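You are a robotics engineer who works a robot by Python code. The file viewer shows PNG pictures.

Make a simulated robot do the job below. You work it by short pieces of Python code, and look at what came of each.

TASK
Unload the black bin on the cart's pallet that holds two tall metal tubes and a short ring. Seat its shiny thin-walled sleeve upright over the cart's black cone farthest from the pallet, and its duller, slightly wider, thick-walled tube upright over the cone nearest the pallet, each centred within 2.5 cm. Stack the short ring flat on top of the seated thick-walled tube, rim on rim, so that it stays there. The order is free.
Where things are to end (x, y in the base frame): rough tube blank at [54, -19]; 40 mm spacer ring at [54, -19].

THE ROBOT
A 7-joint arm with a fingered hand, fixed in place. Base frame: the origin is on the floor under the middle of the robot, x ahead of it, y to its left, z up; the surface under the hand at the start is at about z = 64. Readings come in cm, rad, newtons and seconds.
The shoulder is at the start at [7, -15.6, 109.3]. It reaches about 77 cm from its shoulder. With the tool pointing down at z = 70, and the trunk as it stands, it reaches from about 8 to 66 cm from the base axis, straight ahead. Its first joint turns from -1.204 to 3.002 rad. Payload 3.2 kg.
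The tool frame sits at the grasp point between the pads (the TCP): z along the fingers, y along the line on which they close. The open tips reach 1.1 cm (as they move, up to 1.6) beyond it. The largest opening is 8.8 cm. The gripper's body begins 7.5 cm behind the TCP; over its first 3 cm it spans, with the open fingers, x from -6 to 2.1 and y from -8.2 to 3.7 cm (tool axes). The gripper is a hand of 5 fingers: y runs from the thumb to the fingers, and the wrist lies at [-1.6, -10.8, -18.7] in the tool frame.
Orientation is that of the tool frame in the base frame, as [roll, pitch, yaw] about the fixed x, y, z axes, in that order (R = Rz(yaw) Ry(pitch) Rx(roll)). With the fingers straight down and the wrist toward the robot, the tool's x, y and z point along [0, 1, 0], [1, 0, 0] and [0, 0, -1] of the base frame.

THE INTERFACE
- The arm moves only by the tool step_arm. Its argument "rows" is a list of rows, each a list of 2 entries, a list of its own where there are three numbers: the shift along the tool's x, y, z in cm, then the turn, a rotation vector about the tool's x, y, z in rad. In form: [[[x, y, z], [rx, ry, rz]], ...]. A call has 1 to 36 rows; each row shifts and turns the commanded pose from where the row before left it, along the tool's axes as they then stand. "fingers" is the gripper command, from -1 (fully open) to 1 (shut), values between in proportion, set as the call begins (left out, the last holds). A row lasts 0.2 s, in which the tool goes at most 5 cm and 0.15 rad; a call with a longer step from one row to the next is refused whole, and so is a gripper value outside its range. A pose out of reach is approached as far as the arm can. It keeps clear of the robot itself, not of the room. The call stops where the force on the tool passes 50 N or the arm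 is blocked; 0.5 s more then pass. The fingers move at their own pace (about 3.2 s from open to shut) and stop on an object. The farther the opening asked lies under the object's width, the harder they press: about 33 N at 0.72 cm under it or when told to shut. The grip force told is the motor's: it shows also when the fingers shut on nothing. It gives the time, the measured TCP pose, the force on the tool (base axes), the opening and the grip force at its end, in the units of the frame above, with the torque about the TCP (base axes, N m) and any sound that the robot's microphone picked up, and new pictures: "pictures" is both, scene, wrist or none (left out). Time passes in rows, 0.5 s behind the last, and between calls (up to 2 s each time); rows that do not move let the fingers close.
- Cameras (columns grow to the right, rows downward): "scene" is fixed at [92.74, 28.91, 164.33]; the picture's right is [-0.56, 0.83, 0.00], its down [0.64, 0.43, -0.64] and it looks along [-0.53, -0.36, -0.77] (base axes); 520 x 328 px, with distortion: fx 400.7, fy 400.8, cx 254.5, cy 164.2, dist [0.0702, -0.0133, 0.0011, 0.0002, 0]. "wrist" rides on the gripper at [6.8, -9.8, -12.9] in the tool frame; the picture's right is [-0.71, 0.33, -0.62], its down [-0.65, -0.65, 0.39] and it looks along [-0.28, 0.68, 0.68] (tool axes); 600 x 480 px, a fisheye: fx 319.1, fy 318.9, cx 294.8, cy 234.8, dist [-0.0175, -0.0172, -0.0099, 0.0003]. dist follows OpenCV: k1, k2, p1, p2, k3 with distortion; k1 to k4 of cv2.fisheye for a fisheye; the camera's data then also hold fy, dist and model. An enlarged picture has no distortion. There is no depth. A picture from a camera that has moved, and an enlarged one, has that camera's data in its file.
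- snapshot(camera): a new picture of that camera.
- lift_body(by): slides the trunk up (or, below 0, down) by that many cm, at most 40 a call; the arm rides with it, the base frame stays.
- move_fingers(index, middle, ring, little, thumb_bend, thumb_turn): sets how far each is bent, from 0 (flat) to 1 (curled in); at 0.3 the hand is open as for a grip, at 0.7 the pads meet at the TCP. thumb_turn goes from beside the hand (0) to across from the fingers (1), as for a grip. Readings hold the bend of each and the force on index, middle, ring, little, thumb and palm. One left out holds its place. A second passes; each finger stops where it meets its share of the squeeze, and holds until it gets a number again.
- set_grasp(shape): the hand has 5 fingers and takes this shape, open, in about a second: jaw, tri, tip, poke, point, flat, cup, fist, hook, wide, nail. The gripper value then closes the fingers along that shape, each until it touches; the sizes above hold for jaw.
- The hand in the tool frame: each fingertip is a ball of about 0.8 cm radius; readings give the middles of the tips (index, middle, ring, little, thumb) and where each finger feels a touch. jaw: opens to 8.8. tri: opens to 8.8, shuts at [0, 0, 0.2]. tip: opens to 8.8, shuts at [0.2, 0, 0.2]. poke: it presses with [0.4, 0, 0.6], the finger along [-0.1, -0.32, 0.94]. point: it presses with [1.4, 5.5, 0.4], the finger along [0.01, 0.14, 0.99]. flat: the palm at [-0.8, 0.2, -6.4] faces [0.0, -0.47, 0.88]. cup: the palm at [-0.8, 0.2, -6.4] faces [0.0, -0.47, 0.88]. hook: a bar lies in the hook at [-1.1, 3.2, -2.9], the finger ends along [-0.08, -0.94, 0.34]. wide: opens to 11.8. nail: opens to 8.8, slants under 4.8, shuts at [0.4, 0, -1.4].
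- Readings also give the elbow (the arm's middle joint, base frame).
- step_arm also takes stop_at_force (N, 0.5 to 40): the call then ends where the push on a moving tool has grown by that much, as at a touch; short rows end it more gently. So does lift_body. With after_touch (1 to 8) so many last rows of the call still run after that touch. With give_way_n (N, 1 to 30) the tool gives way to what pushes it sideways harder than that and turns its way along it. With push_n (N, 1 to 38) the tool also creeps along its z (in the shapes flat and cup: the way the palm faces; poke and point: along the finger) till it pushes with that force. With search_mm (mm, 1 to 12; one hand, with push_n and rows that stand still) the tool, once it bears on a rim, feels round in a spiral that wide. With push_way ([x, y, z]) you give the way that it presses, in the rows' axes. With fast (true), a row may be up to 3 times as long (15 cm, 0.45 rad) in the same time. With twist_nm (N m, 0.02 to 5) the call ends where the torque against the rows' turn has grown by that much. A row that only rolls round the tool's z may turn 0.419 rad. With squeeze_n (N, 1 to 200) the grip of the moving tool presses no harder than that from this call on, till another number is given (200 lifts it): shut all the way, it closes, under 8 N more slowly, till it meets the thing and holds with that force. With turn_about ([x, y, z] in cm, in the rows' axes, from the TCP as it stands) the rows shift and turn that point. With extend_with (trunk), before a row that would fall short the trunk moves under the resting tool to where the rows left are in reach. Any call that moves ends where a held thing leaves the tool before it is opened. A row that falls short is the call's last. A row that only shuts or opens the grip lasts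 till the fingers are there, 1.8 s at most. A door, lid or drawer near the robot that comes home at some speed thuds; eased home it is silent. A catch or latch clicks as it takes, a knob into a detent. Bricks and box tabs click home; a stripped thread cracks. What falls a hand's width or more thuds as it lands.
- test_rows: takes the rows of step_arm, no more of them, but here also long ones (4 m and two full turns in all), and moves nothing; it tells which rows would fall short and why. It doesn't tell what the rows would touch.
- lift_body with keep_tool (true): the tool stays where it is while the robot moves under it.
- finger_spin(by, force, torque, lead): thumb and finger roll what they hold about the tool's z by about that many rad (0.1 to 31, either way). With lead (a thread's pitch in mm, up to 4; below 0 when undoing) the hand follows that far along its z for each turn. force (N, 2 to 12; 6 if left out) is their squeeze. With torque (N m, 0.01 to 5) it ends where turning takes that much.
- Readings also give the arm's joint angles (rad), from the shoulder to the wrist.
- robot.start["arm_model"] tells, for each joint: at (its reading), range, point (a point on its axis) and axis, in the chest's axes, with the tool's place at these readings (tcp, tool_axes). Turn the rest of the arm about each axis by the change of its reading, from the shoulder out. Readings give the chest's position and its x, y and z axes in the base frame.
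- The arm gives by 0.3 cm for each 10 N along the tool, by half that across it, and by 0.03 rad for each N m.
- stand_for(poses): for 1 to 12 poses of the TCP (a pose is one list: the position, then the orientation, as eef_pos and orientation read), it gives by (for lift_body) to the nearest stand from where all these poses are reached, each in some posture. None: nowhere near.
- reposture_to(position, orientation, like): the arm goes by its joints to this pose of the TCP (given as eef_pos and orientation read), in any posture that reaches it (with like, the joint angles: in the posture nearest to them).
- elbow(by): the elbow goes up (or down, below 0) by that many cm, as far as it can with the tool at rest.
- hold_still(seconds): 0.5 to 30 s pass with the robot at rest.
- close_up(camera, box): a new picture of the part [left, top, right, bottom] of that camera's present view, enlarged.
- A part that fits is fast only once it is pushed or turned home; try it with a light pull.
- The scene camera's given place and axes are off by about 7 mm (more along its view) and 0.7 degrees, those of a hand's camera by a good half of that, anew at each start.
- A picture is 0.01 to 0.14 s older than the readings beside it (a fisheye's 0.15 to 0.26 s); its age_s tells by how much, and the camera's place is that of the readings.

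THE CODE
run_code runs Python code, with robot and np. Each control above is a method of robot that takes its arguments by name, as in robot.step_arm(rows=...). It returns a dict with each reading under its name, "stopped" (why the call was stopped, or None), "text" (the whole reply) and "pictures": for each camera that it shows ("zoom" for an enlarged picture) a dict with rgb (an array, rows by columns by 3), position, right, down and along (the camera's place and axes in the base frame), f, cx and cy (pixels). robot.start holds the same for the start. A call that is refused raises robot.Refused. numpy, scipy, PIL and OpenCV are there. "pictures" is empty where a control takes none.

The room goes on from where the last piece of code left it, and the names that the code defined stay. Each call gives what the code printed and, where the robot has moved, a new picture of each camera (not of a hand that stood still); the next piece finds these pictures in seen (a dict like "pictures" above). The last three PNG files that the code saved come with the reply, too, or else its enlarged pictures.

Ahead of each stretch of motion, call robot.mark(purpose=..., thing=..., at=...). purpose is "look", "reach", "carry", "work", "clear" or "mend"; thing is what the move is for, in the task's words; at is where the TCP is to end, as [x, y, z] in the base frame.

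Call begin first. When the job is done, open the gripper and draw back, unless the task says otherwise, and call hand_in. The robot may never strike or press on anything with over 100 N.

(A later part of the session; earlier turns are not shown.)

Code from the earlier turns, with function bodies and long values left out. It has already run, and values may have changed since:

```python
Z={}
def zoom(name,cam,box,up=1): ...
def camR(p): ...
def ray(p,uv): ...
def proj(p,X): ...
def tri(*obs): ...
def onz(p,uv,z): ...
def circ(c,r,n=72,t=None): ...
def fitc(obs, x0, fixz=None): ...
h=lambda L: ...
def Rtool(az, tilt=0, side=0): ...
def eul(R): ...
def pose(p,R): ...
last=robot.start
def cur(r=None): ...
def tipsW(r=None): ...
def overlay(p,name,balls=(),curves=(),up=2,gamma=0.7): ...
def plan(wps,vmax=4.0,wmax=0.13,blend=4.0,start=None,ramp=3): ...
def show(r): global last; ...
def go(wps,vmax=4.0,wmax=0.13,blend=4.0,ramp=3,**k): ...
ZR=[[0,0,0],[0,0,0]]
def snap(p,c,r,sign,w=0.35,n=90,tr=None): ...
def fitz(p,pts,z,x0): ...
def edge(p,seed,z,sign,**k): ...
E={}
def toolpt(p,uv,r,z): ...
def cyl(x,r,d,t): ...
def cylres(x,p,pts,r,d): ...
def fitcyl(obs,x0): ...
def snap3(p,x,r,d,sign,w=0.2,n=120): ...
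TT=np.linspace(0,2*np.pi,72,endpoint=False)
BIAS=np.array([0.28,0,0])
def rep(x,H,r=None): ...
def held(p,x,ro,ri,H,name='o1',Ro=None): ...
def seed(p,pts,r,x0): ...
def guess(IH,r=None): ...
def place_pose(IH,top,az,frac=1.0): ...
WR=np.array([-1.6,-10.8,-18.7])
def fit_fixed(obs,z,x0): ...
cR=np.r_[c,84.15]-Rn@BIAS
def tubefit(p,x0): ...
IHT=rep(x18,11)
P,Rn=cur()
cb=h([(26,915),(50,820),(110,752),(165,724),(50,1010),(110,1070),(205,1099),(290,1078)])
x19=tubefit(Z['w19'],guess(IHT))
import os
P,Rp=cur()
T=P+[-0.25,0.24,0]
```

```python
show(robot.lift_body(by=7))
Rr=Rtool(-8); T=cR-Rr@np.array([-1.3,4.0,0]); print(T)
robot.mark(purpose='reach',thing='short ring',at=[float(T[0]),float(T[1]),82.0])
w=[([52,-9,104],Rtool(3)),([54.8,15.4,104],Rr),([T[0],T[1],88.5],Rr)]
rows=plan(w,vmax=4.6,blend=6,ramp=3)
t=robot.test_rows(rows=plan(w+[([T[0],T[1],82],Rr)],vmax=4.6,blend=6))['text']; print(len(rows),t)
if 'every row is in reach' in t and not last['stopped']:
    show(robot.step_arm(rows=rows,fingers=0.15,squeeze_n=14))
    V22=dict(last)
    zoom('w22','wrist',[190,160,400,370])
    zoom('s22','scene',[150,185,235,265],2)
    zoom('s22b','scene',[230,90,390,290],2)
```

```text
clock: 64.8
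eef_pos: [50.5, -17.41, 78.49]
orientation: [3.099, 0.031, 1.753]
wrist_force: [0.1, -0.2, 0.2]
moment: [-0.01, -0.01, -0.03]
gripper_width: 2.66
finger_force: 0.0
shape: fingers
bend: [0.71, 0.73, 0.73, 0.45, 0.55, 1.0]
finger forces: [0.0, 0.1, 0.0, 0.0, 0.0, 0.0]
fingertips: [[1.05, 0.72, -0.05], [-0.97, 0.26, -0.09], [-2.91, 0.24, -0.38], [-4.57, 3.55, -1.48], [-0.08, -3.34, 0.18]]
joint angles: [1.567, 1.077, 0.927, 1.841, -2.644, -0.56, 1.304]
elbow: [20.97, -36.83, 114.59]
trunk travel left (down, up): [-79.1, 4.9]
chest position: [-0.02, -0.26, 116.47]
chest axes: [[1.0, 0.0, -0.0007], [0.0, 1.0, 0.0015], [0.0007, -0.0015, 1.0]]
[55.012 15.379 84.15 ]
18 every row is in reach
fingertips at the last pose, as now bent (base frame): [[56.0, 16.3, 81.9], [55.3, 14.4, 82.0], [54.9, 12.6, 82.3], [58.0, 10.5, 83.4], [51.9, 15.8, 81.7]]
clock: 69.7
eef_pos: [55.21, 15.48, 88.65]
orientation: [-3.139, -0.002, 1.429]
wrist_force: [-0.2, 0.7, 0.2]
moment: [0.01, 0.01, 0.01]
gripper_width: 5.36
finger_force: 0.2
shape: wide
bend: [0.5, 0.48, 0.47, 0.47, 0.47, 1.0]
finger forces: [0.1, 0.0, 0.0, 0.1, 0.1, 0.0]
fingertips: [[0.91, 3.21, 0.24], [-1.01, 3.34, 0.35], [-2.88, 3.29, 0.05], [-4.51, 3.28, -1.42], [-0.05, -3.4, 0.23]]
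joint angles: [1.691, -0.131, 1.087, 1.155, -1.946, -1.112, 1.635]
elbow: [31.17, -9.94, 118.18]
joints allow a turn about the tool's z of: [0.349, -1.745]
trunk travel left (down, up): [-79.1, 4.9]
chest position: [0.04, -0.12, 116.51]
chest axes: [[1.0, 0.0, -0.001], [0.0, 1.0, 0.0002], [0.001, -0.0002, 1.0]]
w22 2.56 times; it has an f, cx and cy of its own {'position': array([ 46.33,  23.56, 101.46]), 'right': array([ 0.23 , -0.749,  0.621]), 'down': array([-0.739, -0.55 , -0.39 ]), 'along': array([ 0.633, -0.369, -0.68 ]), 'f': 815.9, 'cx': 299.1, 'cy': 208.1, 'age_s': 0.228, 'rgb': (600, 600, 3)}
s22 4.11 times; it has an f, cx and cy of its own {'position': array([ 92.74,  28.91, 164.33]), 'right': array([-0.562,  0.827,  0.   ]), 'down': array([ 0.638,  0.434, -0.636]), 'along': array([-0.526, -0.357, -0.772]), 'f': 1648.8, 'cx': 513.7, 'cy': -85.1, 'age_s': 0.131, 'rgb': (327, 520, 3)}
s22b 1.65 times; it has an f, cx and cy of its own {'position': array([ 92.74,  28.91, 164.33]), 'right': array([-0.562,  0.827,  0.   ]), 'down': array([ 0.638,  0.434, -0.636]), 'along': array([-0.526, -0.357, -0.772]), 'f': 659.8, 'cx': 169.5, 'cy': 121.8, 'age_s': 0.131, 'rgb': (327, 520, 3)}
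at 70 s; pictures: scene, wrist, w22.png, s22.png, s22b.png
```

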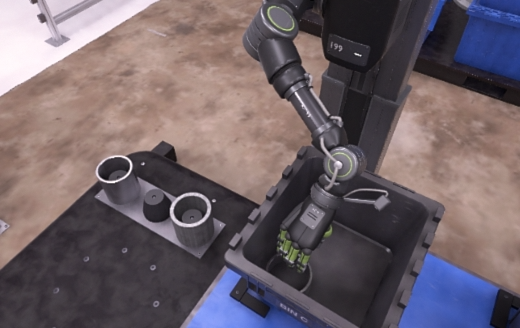

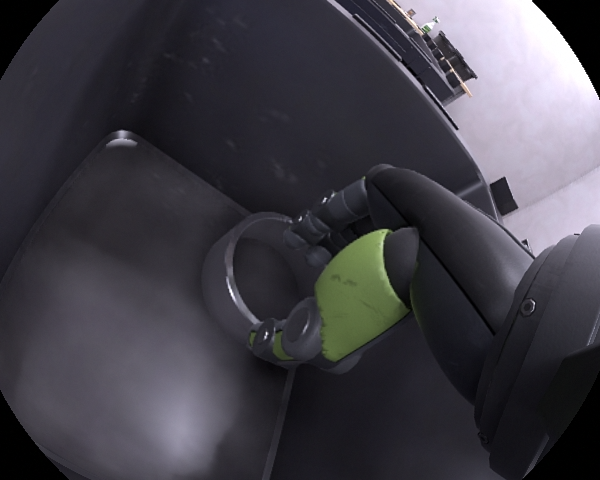

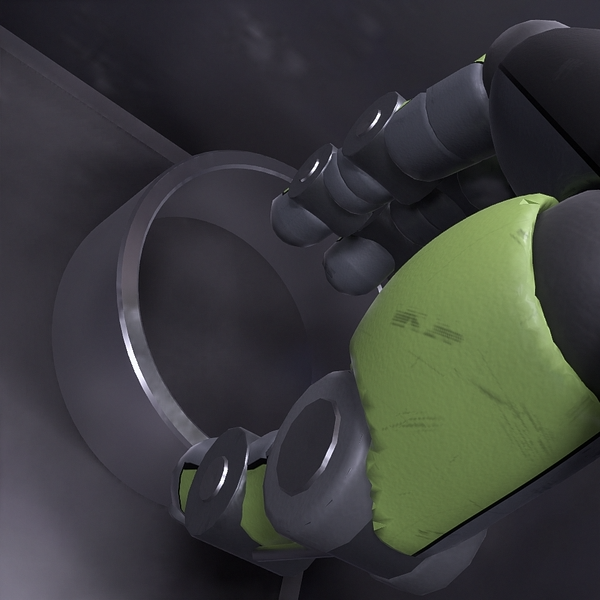

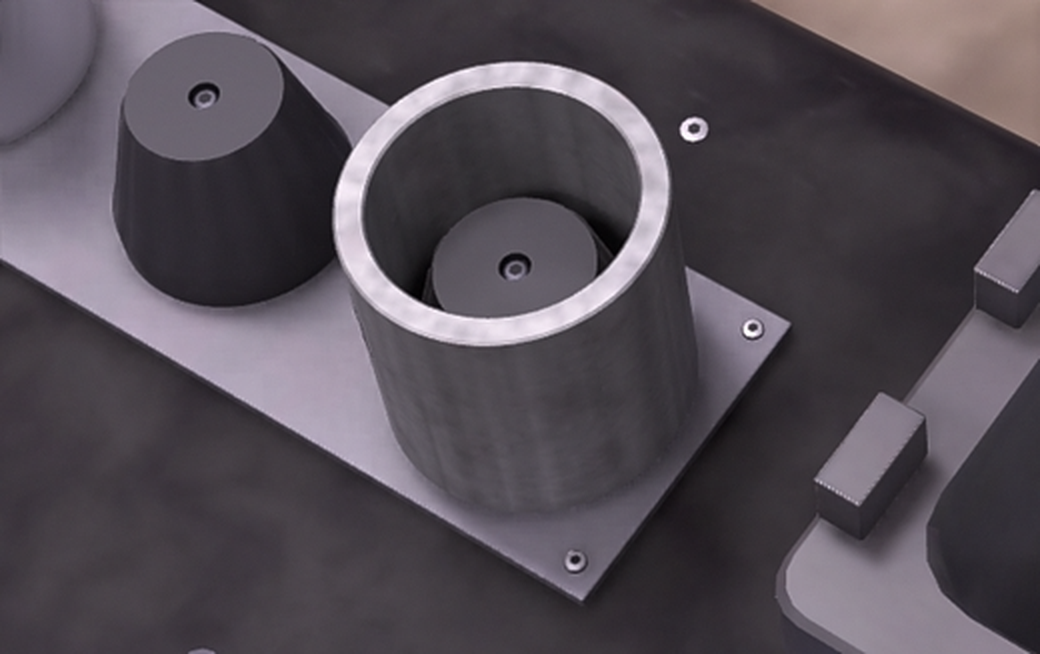

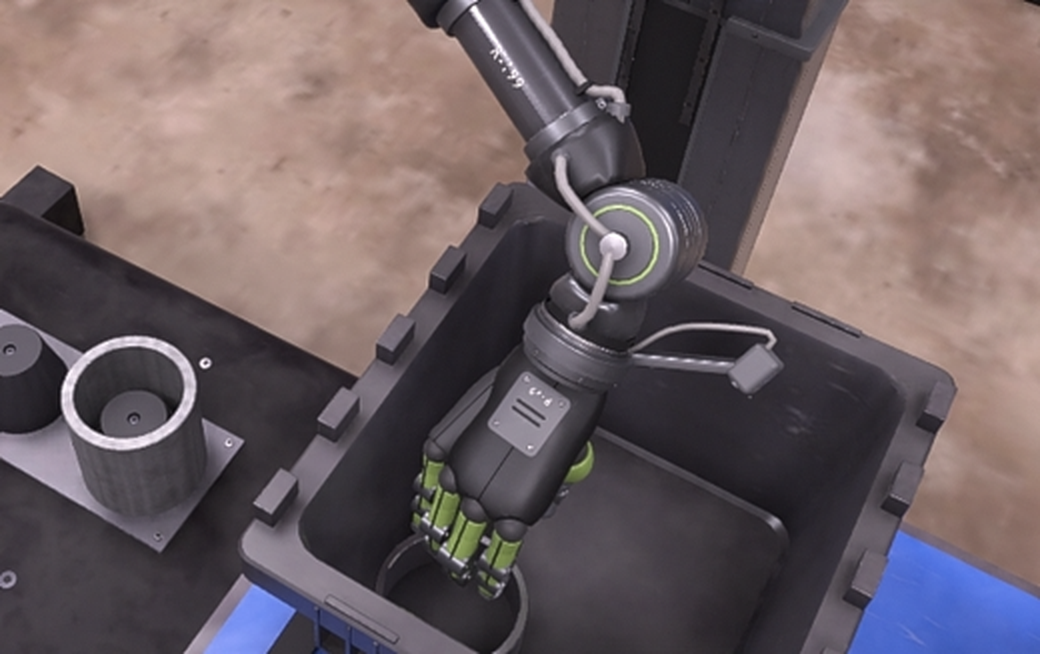

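```python
P,Rn=cur()
a=edge(Z['s22'],h([(334,215),(520,62),(670,185),(480,346)]),75.6,-1); b=edge(Z['s22'],h([(362,212),(520,86),(641,187),(483,319)]),75.6,1); print('cone',onz(Z['s22'],h((515,266)),71.4))
E['s22','to']=a;E['s22','ti']=b
x22,e=fitcyl([(Z['w22'],[(116,290),(135,210),(175,167),(230,150),(280,161),(135,370),(175,438)],5.0,0.1),(Z['w22'],[(139,290),(160,210),(240,168),(160,375),(200,432)],4.4,0.1),(Z['w22'],[(52,335),(70,260),(70,410),(120,480)],5.0,3.9),(Z['w22'],[(175,217),(240,240),(285,290)],4.4,3.9)],np.array([58.8,13.8,84.15,0,0])); print(e); rep(x22,4)
def wristpts(w,el,R):
    f=(w-el)/np.linalg.norm(w-el); ax=np.cross(R@[0,.6,.8],f); ax/=np.linalg.norm(ax); u=np.cross(ax,f)
    C=[w+s*ax+3.5*(np.outer(np.cos(TT),f)+np.outer(np.sin(TT),u)) for s in (-4.5,3.5)]
    C+=[w-d*f+r_*(np.outer(np.cos(TT),ax)+np.outer(np.sin(TT),u))-o*ax for d,r_,o in ((5,3.6,1),(8,3.2,0),(11,2.8,0),(14,2.8,0))]
    return C
C=wristpts(P+Rn@WR,np.array(last['elbow']),Rn)
SB=np.array([-0.3,0.65,0.1])
overlay(Z['s22b'],'o1',(),[c+SB for c in C])
Q=np.vstack(wristpts(np.array([55,15.4,82.1])+Rr@WR,np.array([31.4,-9.5,115.]),Rr))
def dbox(Q,lo,hi): return np.linalg.norm(np.maximum(0,np.maximum(np.array(lo)-Q,Q-np.array(hi))),axis=1).min()
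print('clear -x wall',dbox(Q,[35,4,80],[38.4,35,98.3]),'lugs',dbox(Q,[36,3,80],[68,5.5,99.5]),'-y wall',dbox(Q,[36,3,80],[68,6.5,98]))
```

```text
[ 54.313 -17.521   5.362] 79
[ 54.316 -17.509   4.39 ] 79
cone [ 54.269 -17.66   71.4  ]
0.02306834636630839
top [58.715 13.58  84.165] axis [-0.004 -0.02   1.   ] tilt deg 1.1 bottom [58.731 13.658 80.165] | tool: top [-1.395  3.75   4.473] axis [-0.018 -0.004 -1.   ]
clear -x wall 1.3471673734524034 lugs 2.8517979854211055 -y wall 3.2972220535968133
at 70 s; pictures: o1.png
```

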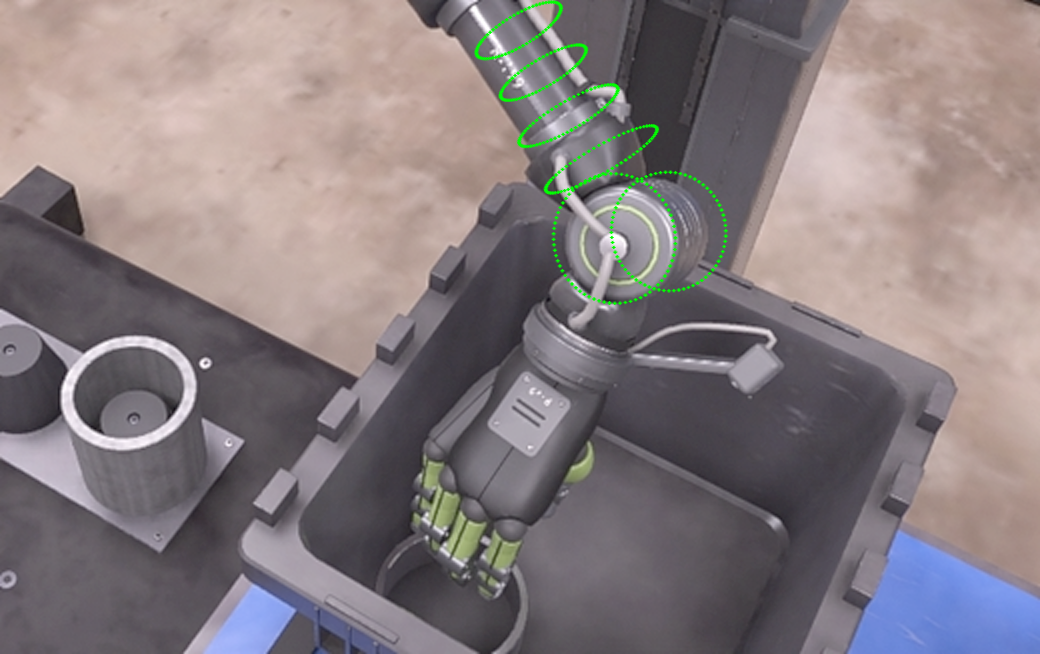

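```python
cR=np.array([58.73,13.59,84.15]); T=cR-Rr@np.array([-1.35,3.85,0]); print(T)
r=go([([T[0],T[1],86.5],Rr),([T[0],T[1],82.1],Rr)],vmax=0.5,ramp=0,stop_at_force=4)
if not r['stopped']:
    show(robot.move_fingers(index=0.9,middle=0.9,ring=0.88,thumb_bend=0.8))
zoom('w23','wrist',[210,150,420,360])
zoom('s23','scene',[250,205,345,300],2)
```

```text
[55.105 15.463 84.15 ]
14 rows
clock: 73.0
eef_pos: [54.91, 15.44, 81.84]
orientation: [3.141, 0.005, 1.432]
wrist_force: [0.3, -0.3, 0.4]
moment: [-0.03, 0.0, -0.01]
gripper_width: 5.36
finger_force: 0.0
shape: wide
bend: [0.5, 0.48, 0.47, 0.47, 0.47, 1.0]
finger forces: [0.1, 0.0, 0.1, 0.0, 0.0, 0.0]
fingertips: [[0.91, 3.21, 0.24], [-1.01, 3.34, 0.35], [-2.88, 3.29, 0.05], [-4.51, 3.28, -1.42], [-0.05, -3.4, 0.23]]
joint angles: [1.541, -0.204, 0.993, 1.025, -2.025, -1.026, 1.688]
elbow: [30.67, -8.14, 114.55]
joints allow a turn about the tool's z of: [0.349, -0.873]
trunk travel left (down, up): [-79.1, 4.9]
chest position: [0.04, -0.11, 116.49]
chest axes: [[1.0, 0.0, -0.001], [0.0, 1.0, 0.0001], [0.001, -0.0001, 1.0]]
clock: 74.2
eef_pos: [54.93, 15.4, 81.82]
orientation: [3.141, 0.005, 1.431]
wrist_force: [-0.8, 0.0, -1.6]
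mean force: [-0.05, 0.17, 0.11]
moment: [0.03, 0.02, 0.04]
gripper_width: 0.66
finger_force: 7.9
shape: fingers
bend: [0.68, 0.72, 0.71, 0.47, 0.68, 0.99]
finger forces: [4.8, 0.2, 2.7, 0.0, 7.4, 0.0]
fingertips: [[0.93, 1.27, 0.12], [-1.18, 0.84, -0.1], [-2.93, 1.01, -0.31], [-4.51, 3.28, -1.42], [0.5, -0.78, 0.16]]
touch: [[1.34, 0.88, 0.21], -, [-3.35, 0.49, -0.37], -, [0.16, -0.23, 0.15]]
joint angles: [1.541, -0.204, 0.993, 1.025, -2.025, -1.026, 1.688]
elbow: [30.67, -8.14, 114.55]
trunk travel left (down, up): [-79.1, 4.9]
chest position: [0.05, -0.11, 116.49]
chest axes: [[1.0, 0.0, -0.0012], [0.0, 1.0, 0.0001], [0.0012, -0.0001, 1.0]]
w23 2.57 times; it has an f, cx and cy of its own {'position': array([46.3 , 23.51, 94.58]), 'right': array([ 0.228, -0.744,  0.628]), 'down': array([-0.738, -0.553, -0.386]), 'along': array([ 0.634, -0.376, -0.675]), 'f': 819.4, 'cx': 237.0, 'cy': 237.0, 'age_s': 0.22, 'rgb': (600, 600, 3)}
s23 3.48 times; it has an f, cx and cy of its own {'position': array([ 92.74,  28.91, 164.33]), 'right': array([-0.562,  0.827,  0.   ]), 'down': array([ 0.638,  0.434, -0.636]), 'along': array([-0.526, -0.357, -0.772]), 'f': 1395.2, 'cx': 110.9, 'cy': -141.4, 'age_s': 0.123, 'rgb': (327, 520, 3)}
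at 74 s; pictures: scene, wrist, w23.png, s23.png
```

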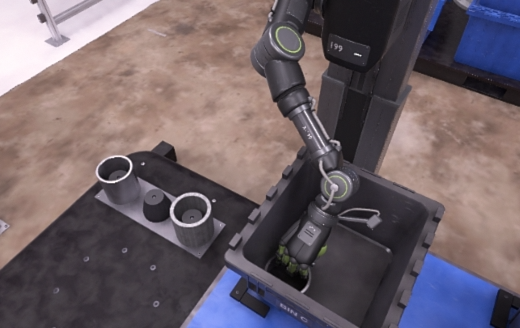

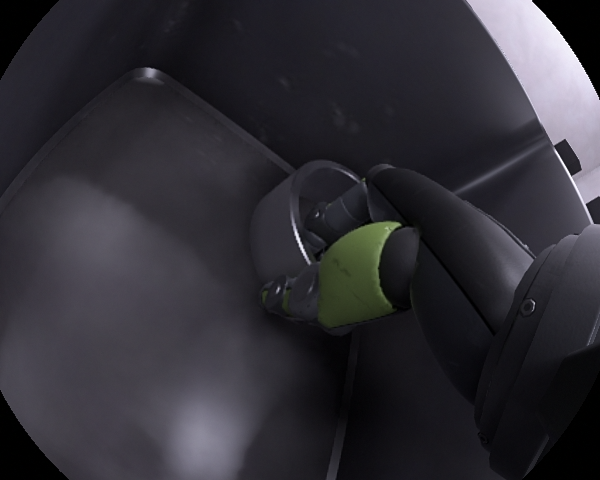

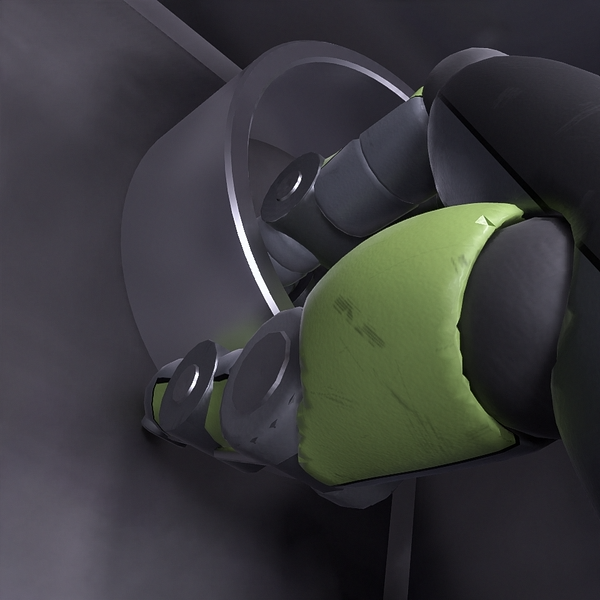

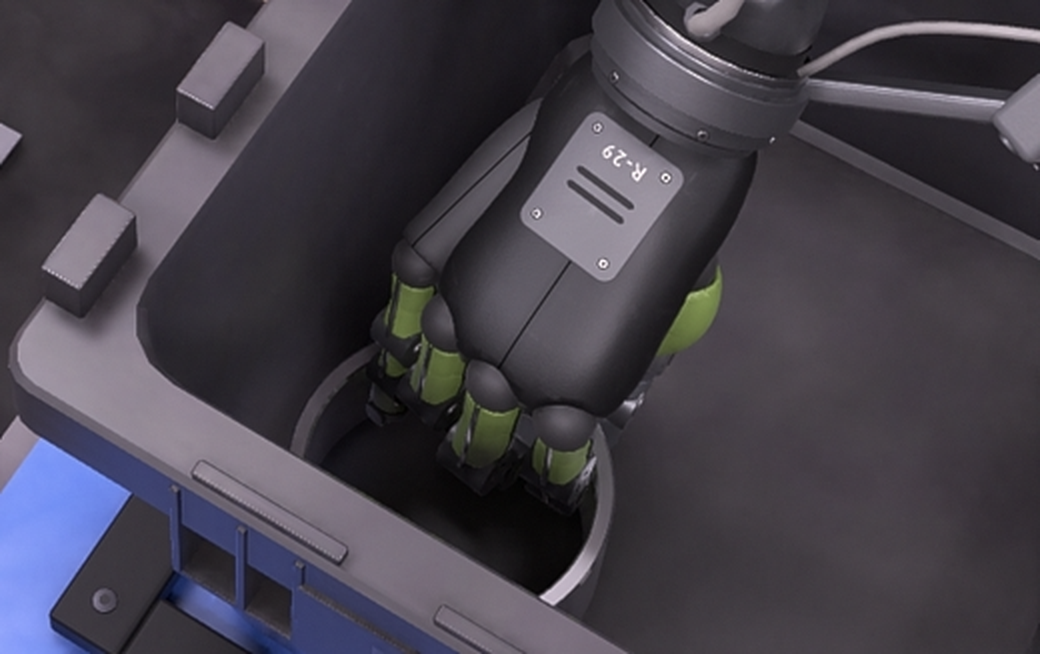

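```python
robot.mark(purpose='carry',thing='short ring',at=[50.2,-17.3,77.3])
rows=[ZR,ZR]+plan([([54.7,15.6,84.5],Rr)],vmax=1.0,ramp=1)
show(robot.step_arm(rows=rows))
V24=dict(last)
zoom('w24','wrist',[210,150,420,360]); overlay(Z['w24'],'o1',gamma=0.5)
zoom('s24','scene',[250,200,345,300],2)
```

```text
clock: 76.0
eef_pos: [54.96, 15.51, 84.35]
orientation: [-3.141, -0.004, 1.429]
wrist_force: [-0.2, 0.6, -1.4]
moment: [0.07, 0.08, 0.01]
gripper_width: 0.67
finger_force: 13.3
shape: fingers
bend: [0.68, 0.74, 0.73, 0.47, 0.69, 0.97]
finger forces: [7.2, 3.4, 2.7, 0.0, 12.0, 0.1]
fingertips: [[0.93, 1.27, 0.12], [-0.99, 0.39, -0.41], [-2.89, 0.39, -0.6], [-4.51, 3.28, -1.42], [0.66, -0.94, 0.22]]
touch: [[1.23, 0.94, 0.09], [-0.83, -0.2, -0.44], [-3.11, -0.14, -0.62], -, [0.27, -0.42, 0.2]]
joint angles: [1.593, -0.159, 1.049, 1.105, -2.025, -1.073, 1.682]
elbow: [31.03, -9.25, 116.13]
joints allow a turn about the tool's z of: [0.349, -0.873]
trunk travel left (down, up): [-79.1, 4.9]
chest position: [0.13, 0.02, 116.61]
chest axes: [[1.0, 0.0, -0.0014], [0.0, 1.0, -0.0001], [0.0014, 0.0001, 1.0]]
w24 2.57 times; it has an f, cx and cy of its own {'position': array([46.07, 23.58, 97.37]), 'right': array([ 0.229, -0.747,  0.624]), 'down': array([-0.738, -0.551, -0.39 ]), 'along': array([ 0.635, -0.371, -0.677]), 'f': 819.4, 'cx': 237.0, 'cy': 237.0, 'age_s': 0.243, 'rgb': (600, 600, 3)}
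s24 3.31 times; it has an f, cx and cy of its own {'position': array([ 92.74,  28.91, 164.33]), 'right': array([-0.562,  0.827,  0.   ]), 'down': array([ 0.638,  0.434, -0.636]), 'along': array([-0.526, -0.357, -0.772]), 'f': 1325.0, 'cx': 118.4, 'cy': -117.8, 'age_s': 0.113, 'rgb': (327, 520, 3)}
at 76 s; pictures: scene, wrist, w24.png, o1.png, s24.png
```

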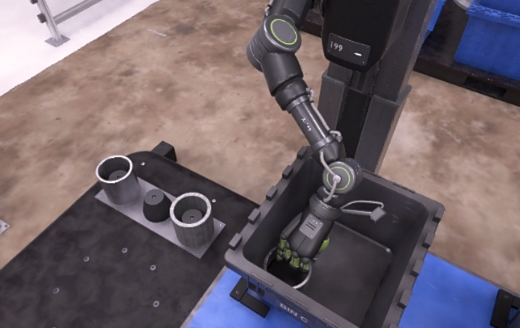

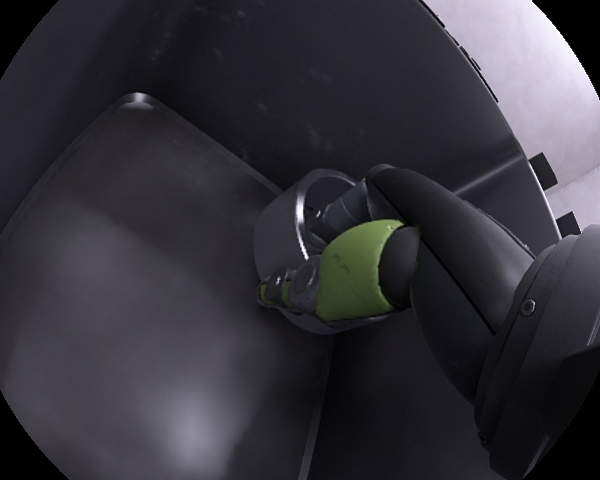

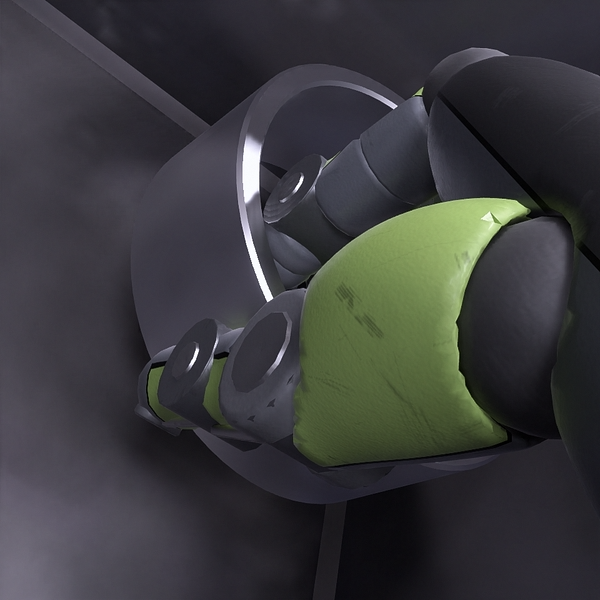

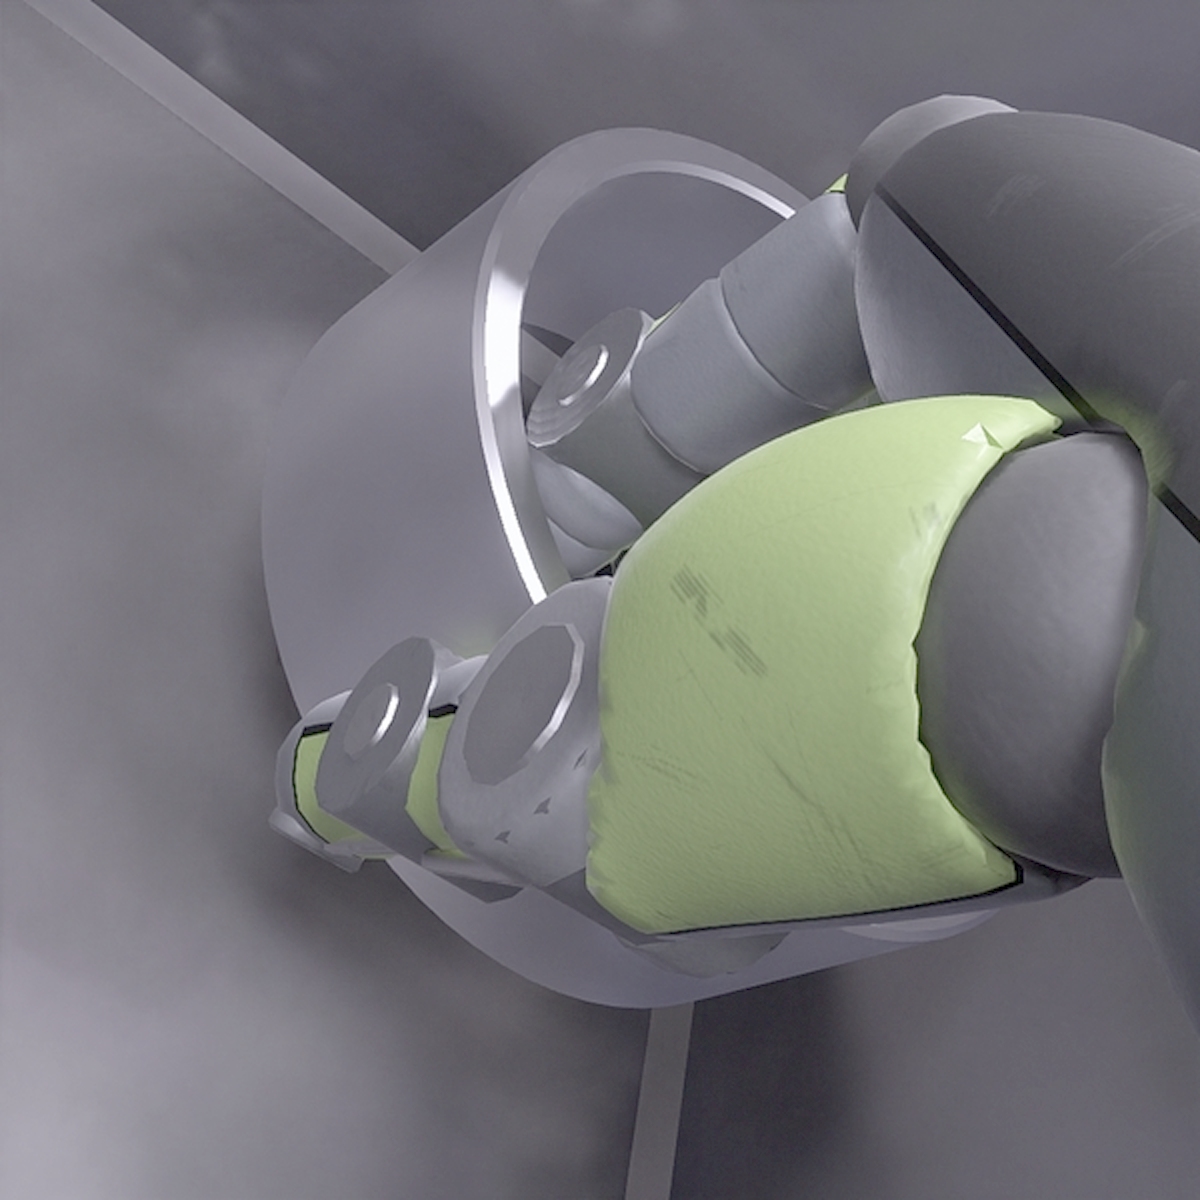

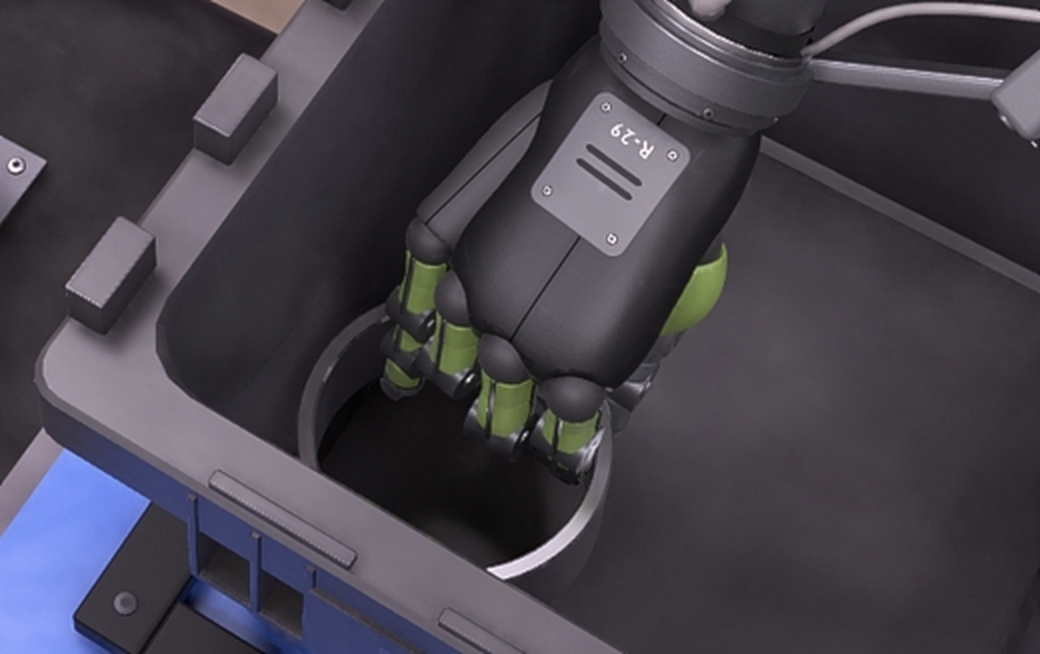

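```python
r_o=h([(471,340),(484,245),(525,173),(570,140),(625,126),(700,138),(780,178),(480,450),(505,550),(870,936),(925,941),(975,927)])
r_i=h([(521,350),(535,262),(580,200),(655,171),(720,181),(780,213),(535,490),(560,560)])
r_b=h([(262,510),(275,410),(300,360),(275,630),(298,705),(430,908),(520,973),(600,1003),(650,1008)])
def ringfit(p,x0):
    x,e=fitcyl([(p,r_o,5.0,0.1),(p,r_i,4.4,0.1),(p,r_b,5.0,3.9)],x0); print(e)
    overlay(p,'o1',(),[cyl(x,5,0.1,TT),cyl(x,4.4,0.1,TT),cyl(x,5,3.9,TT)],gamma=0.55); return x
x24=ringfit(Z['w24'],np.array([58.7,13.5,86.5,0,0])); IHR=rep(x24,4)
tubeC=np.array([54.55,-18.45])
for az in (0,-10,10):
    w=[place_pose(IHR,[57.3,14.3,107],-6),place_pose(IHR,[55,-3,107],az/2),place_pose(IHR,[*tubeC,93],az),place_pose(IHR,[*tubeC,81.5],az)]
    print(az,robot.test_rows(rows=plan(w+[place_pose(IHR,[*tubeC,78.5],az)],vmax=4,ramp=2))['text'],w[-1][0])
```

```text
0.012534297084974888
top [58.739 13.199 86.873] axis [ 0.008 -0.008  1.   ] tilt deg 0.6 bottom [58.708 13.23  82.873] | tool: top [-1.744  4.067 -2.533] axis [-0.002  0.008 -1.   ]
0 every row is in reach
fingertips at the last pose, as now bent (base frame): [[51.8, -15.7, 75.9], [50.9, -17.6, 76.5], [50.9, -19.5, 76.7], [53.8, -21.1, 77.6], [49.6, -16.0, 75.8]] [ 50.504 -16.713  78.93 ]
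-10 every row is in reach
fingertips at the last pose, as now bent (base frame): [[52.2, -15.3, 75.9], [51.0, -17.0, 76.5], [50.7, -18.9, 76.8], [53.3, -20.9, 77.6], [50.0, -15.2, 75.8]] [ 50.868 -16.036  78.93 ]
10 every row is in reach
fingertips at the last pose, as now bent (base frame): [[51.3, -16.2, 75.9], [50.8, -18.2, 76.5], [51.1, -20.1, 76.7], [54.2, -21.2, 77.5], [49.2, -16.9, 75.8]] [ 50.264 -17.442  78.93 ]
at 76 s; pictures: scene, wrist, o1.png
```

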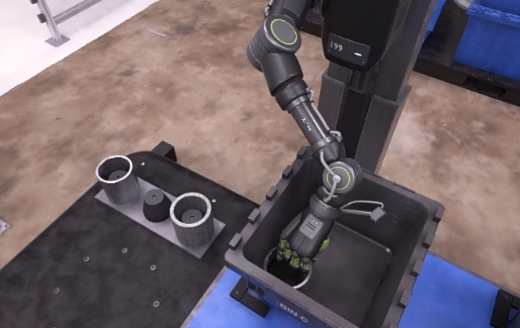

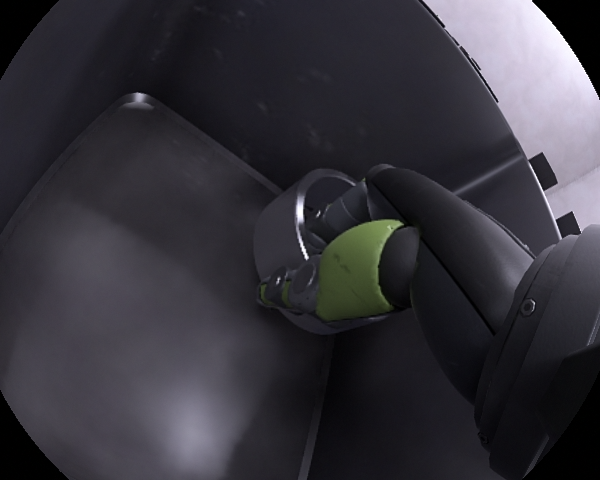

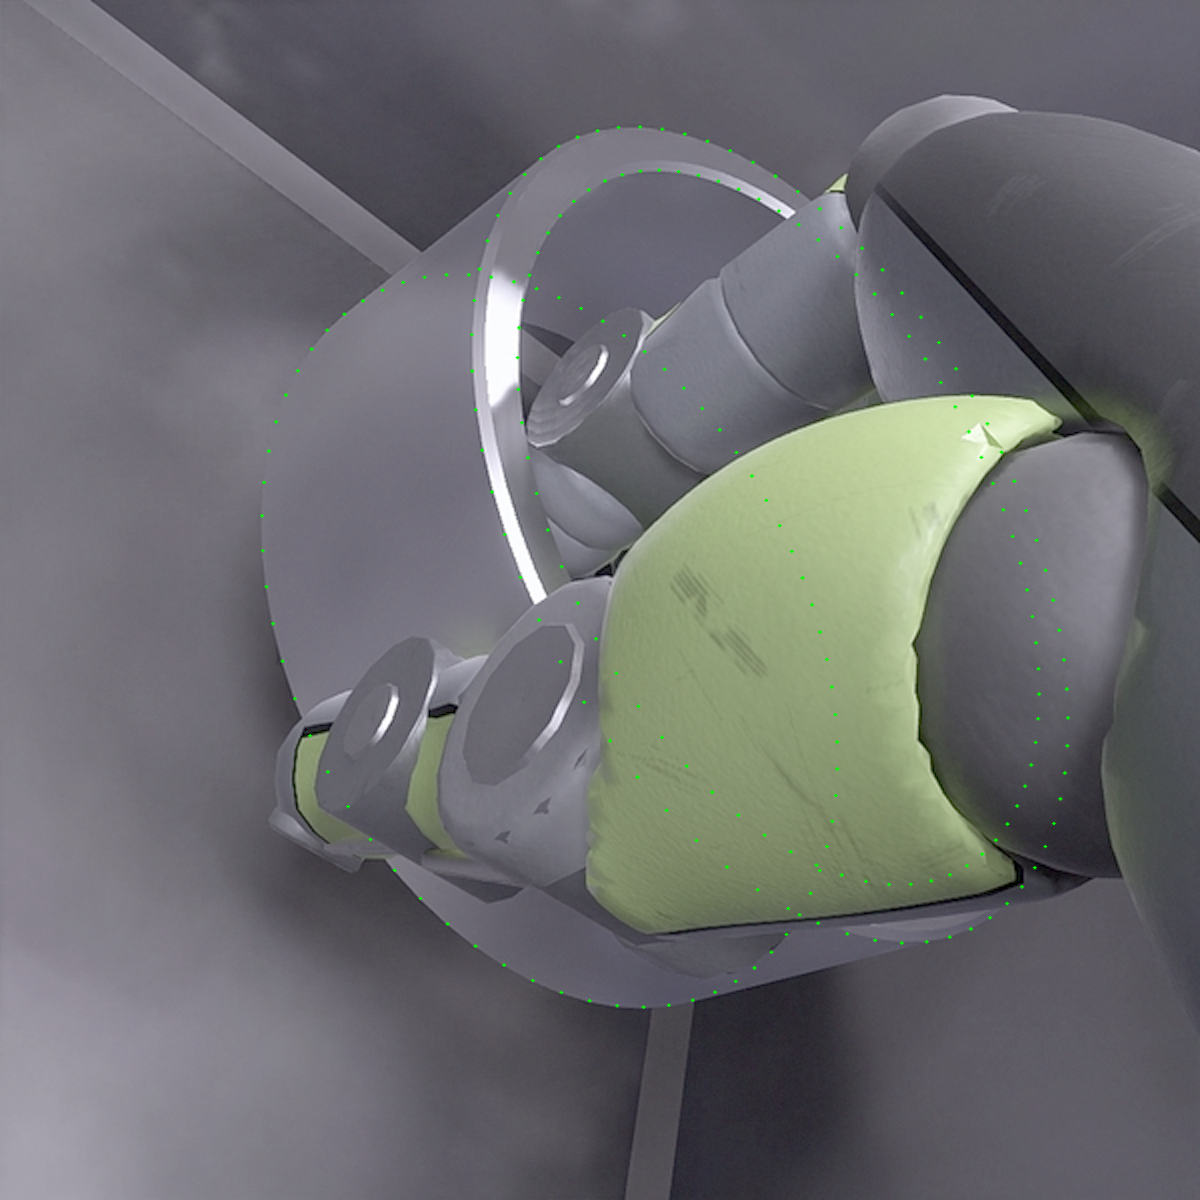

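```python
az=0
w=[place_pose(IHR,[57.3,14.3,107],-6),place_pose(IHR,[55,-3,107],-2),place_pose(IHR,[*tubeC,93],az),place_pose(IHR,[*tubeC,81.5],az)]
robot.mark(purpose='carry',thing='short ring',at=[50.5,-16.7,76.9])
r=go(w,vmax=4,blend=4,ramp=4)
V25=dict(last)
zoom('w25','wrist',[210,150,420,360]); x25=ringfit(Z['w25'],guess(IHR)); IH25=rep(x25,4)
zoom('w25b','wrist',[180,150,420,390]); overlay(Z['w25b'],'o2',gamma=0.7)
zoom('s25','scene',[155,170,230,240],2)
os.utime('o1.png');os.utime('o2.png')
```

```text
22 rows
clock: 80.9
eef_pos: [50.26, -16.65, 79.24]
orientation: [3.136, 0.005, 1.572]
wrist_force: [0.1, -0.7, -1.9]
moment: [0.05, 0.09, 0.02]
gripper_width: 0.68
finger_force: 12.5
shape: fingers
bend: [0.68, 0.74, 0.73, 0.47, 0.69, 0.97]
finger forces: [7.3, 3.6, 2.5, 0.0, 11.8, 0.1]
fingertips: [[0.93, 1.27, 0.12], [-0.99, 0.39, -0.41], [-2.89, 0.39, -0.6], [-4.51, 3.28, -1.42], [0.66, -0.94, 0.22]]
touch: [[1.28, 0.95, 0.07], [-0.88, -0.13, -0.35], [-3.1, -0.08, -0.63], -, [0.41, -0.31, 0.31]]
joint angles: [1.609, 1.018, 0.908, 1.868, -2.587, -0.71, 1.477]
elbow: [21.85, -35.6, 115.86]
joints allow a turn about the tool's z of: [2.618, -2.269]
trunk travel left (down, up): [-79.1, 4.9]
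chest position: [0.12, -0.22, 116.73]
chest axes: [[1.0, 0.0, -0.0009], [0.0, 1.0, 0.0015], [0.0009, -0.0015, 1.0]]
w25 2.57 times; it has an f, cx and cy of its own {'position': array([40.42, -9.98, 91.97]), 'right': array([ 0.33 , -0.703,  0.63 ]), 'down': array([-0.651, -0.653, -0.388]), 'along': array([ 0.684, -0.282, -0.673]), 'f': 819.4, 'cx': 237.0, 'cy': 237.0, 'age_s': 0.211, 'rgb': (600, 600, 3)}
0.012534296485086749
top [ 54.465 -18.539  81.58 ] axis [0.005 0.001 1.   ] tilt deg 0.3 bottom [ 54.443 -18.541  77.58 ] | tool: top [-1.906  4.215 -2.307] axis [-0.004  0.011 -1.   ]
w25b 2.15 times; it has an f, cx and cy of its own {'position': array([40.42, -9.98, 91.97]), 'right': array([ 0.33 , -0.703,  0.63 ]), 'down': array([-0.651, -0.653, -0.388]), 'along': array([ 0.684, -0.282, -0.673]), 'f': 685.2, 'cx': 285.1, 'cy': 203.8, 'age_s': 0.211, 'rgb': (600, 600, 3)}
s25 4.69 times; it has an f, cx and cy of its own {'position': array([ 92.74,  28.91, 164.33]), 'right': array([-0.562,  0.827,  0.   ]), 'down': array([ 0.638,  0.434, -0.636]), 'along': array([-0.526, -0.357, -0.772]), 'f': 1880.6, 'cx': 549.8, 'cy': -27.2, 'age_s': 0.114, 'rgb': (327, 520, 3)}
at 81 s; pictures: scene, wrist, o1.png, o2.png, s25.png
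```

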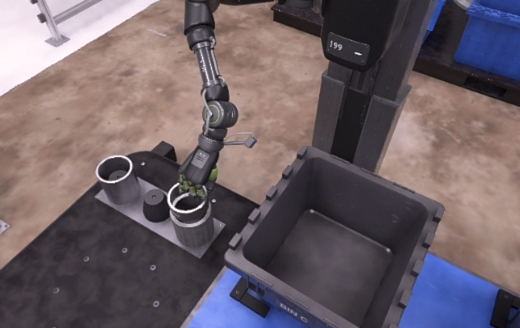

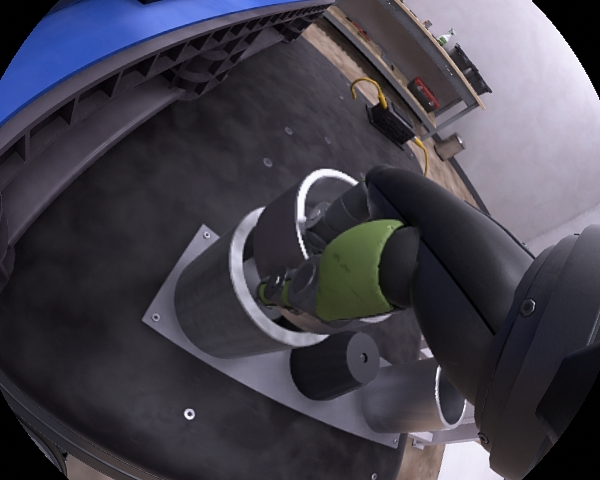

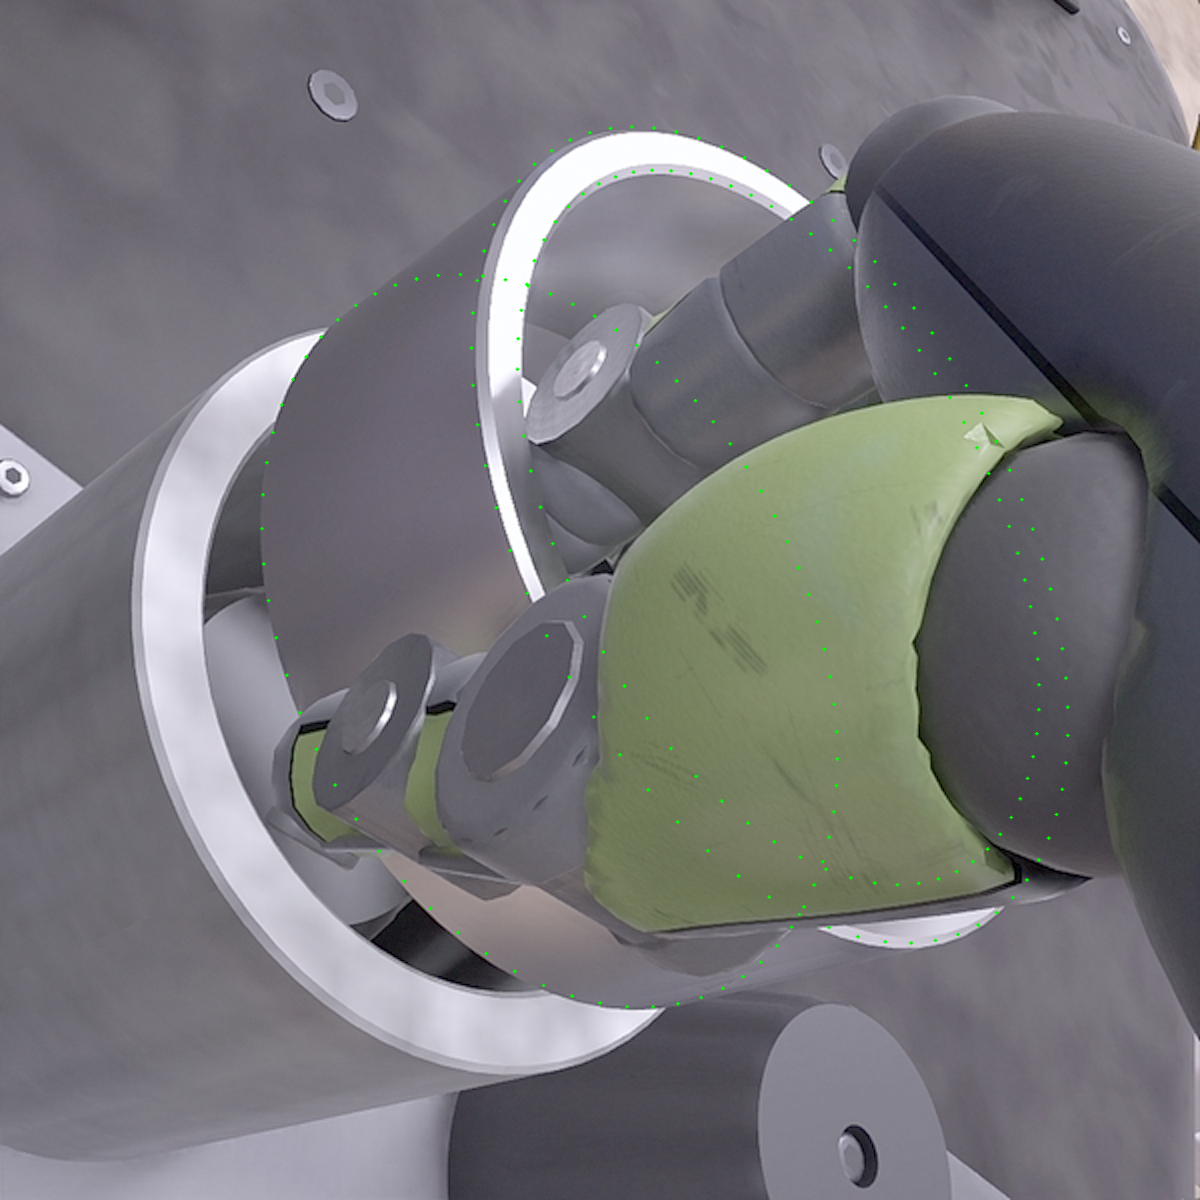

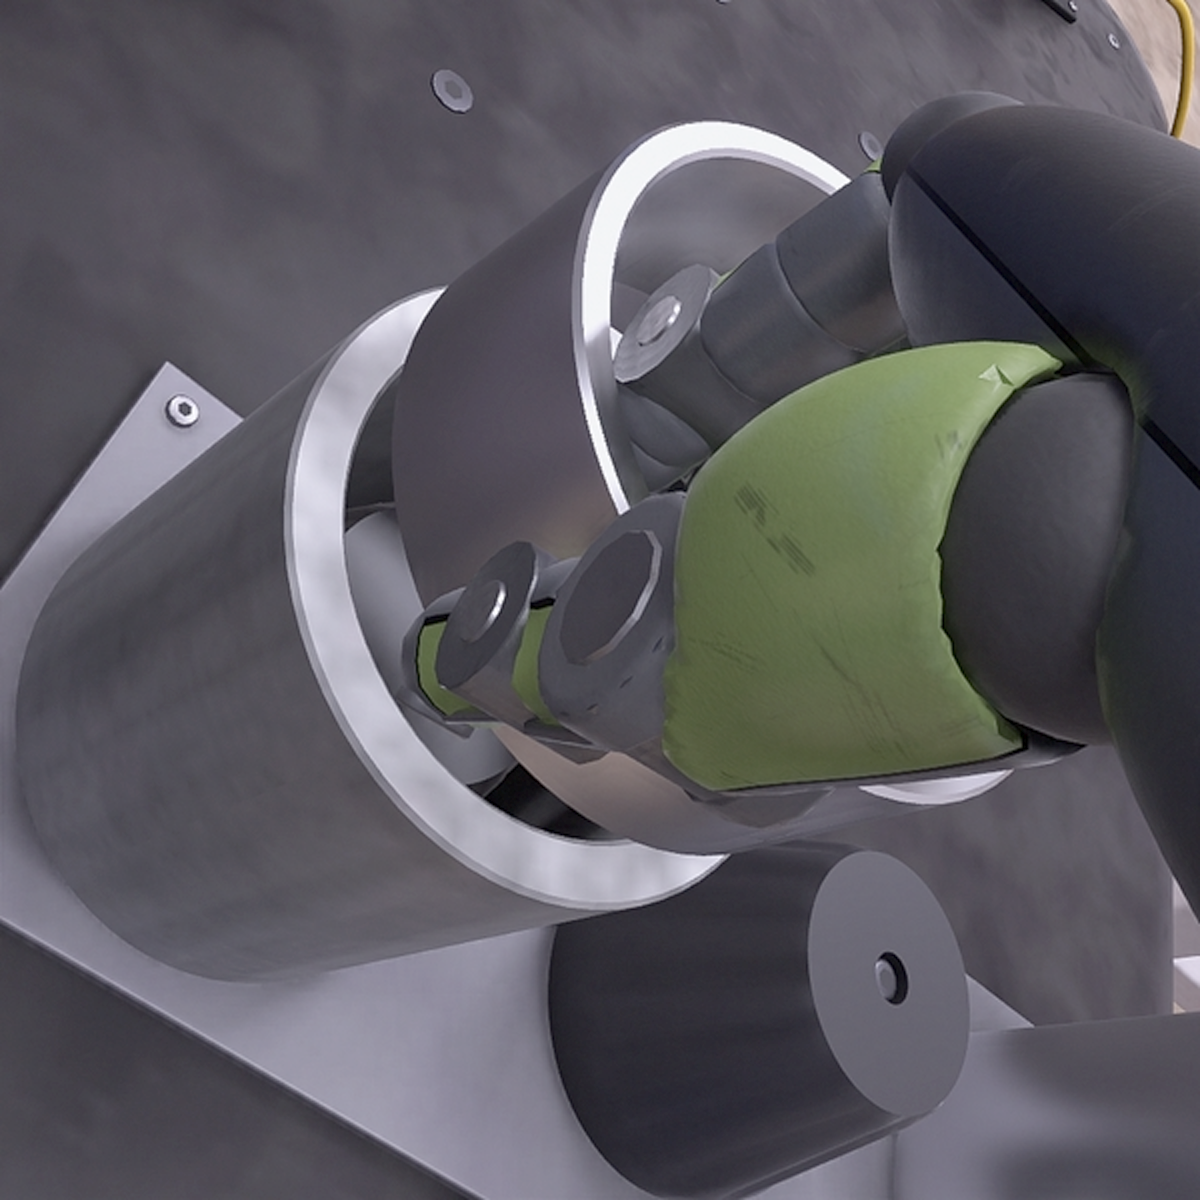

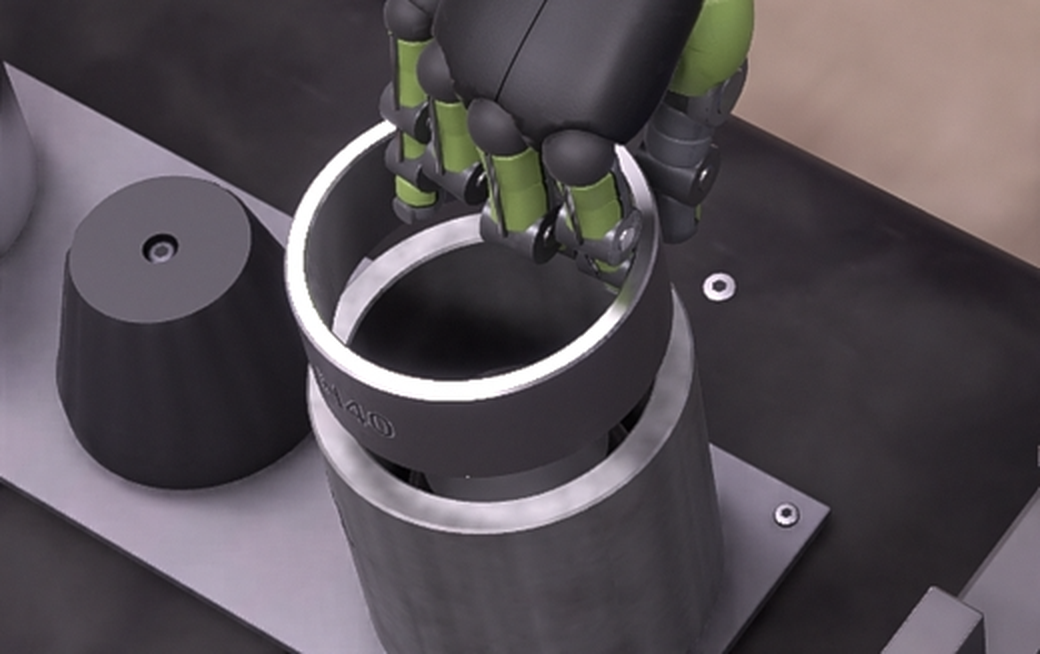

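```python
r_o=h([(476,340),(488,250),(529,177),(575,144),(635,130),(705,142),(782,181),(484,450),(508,550),(860,940),(915,948),(970,932)])
r_i=h([(524,350),(538,266),(584,204),(660,175),(722,185),(780,215),(537,490),(562,560)])
r_b=h([(260,510),(274,420),(300,365),(274,630),(297,705),(425,905),(520,975),(600,1003),(640,1007)])
x25=ringfit(Z['w25'],guess(IHR)); IH25=rep(x25,4)
xt,e=fitcyl([(Z['w25b'],h([(283,520),(297,425),(335,350),(385,305),(430,288),(296,620),(340,732),(420,830),(510,890),(600,910),(680,890)]),5.4,0.1),(Z['w25b'],h([(344,530),(358,435),(385,388),(358,625),(410,730),(500,811),(580,839)]),4.45,0.05),(Z['w25b'],h([(15,720),(30,630),(32,810),(90,905),(170,963),(240,982)]),5.4,10.9)],np.array([54.5,-18.2,75.5,0,0])); print(e); rep(xt,11)
overlay(Z['w25b'],'o1',(),[cyl(x25,5,0.1,TT),cyl(x25,5,3.9,TT),cyl(xt,5.4,0.1,TT),cyl(xt,5.4,10.9,TT)])
a=edge(Z['s25'],h([(286,265),(330,162),(445,402),(600,347),(655,220)]),81.7,-1); b=edge(Z['s25'],h([(303,262),(345,168),(445,380),(590,330)]),81.7,1)
```

```text
0.011983799015631291
top [ 54.476 -18.606  81.509] axis [ 0.001 -0.016  1.   ] tilt deg 0.9 bottom [ 54.471 -18.543  77.509] | tool: top [-1.973  4.226 -2.235] axis [-0.021  0.007 -1.   ]
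0.013401658216504408
top [ 54.414 -18.564  75.484] axis [-0.006 -0.004  1.   ] tilt deg 0.4 bottom [ 54.484 -18.518  64.484] | tool: top [-1.9    4.131  3.789] axis [-0.009 -0.001 -1.   ]
[ 54.374 -17.488   4.958] 58
[ 54.343 -17.559   4.422] 54
at 81 s; pictures: o1.png
```

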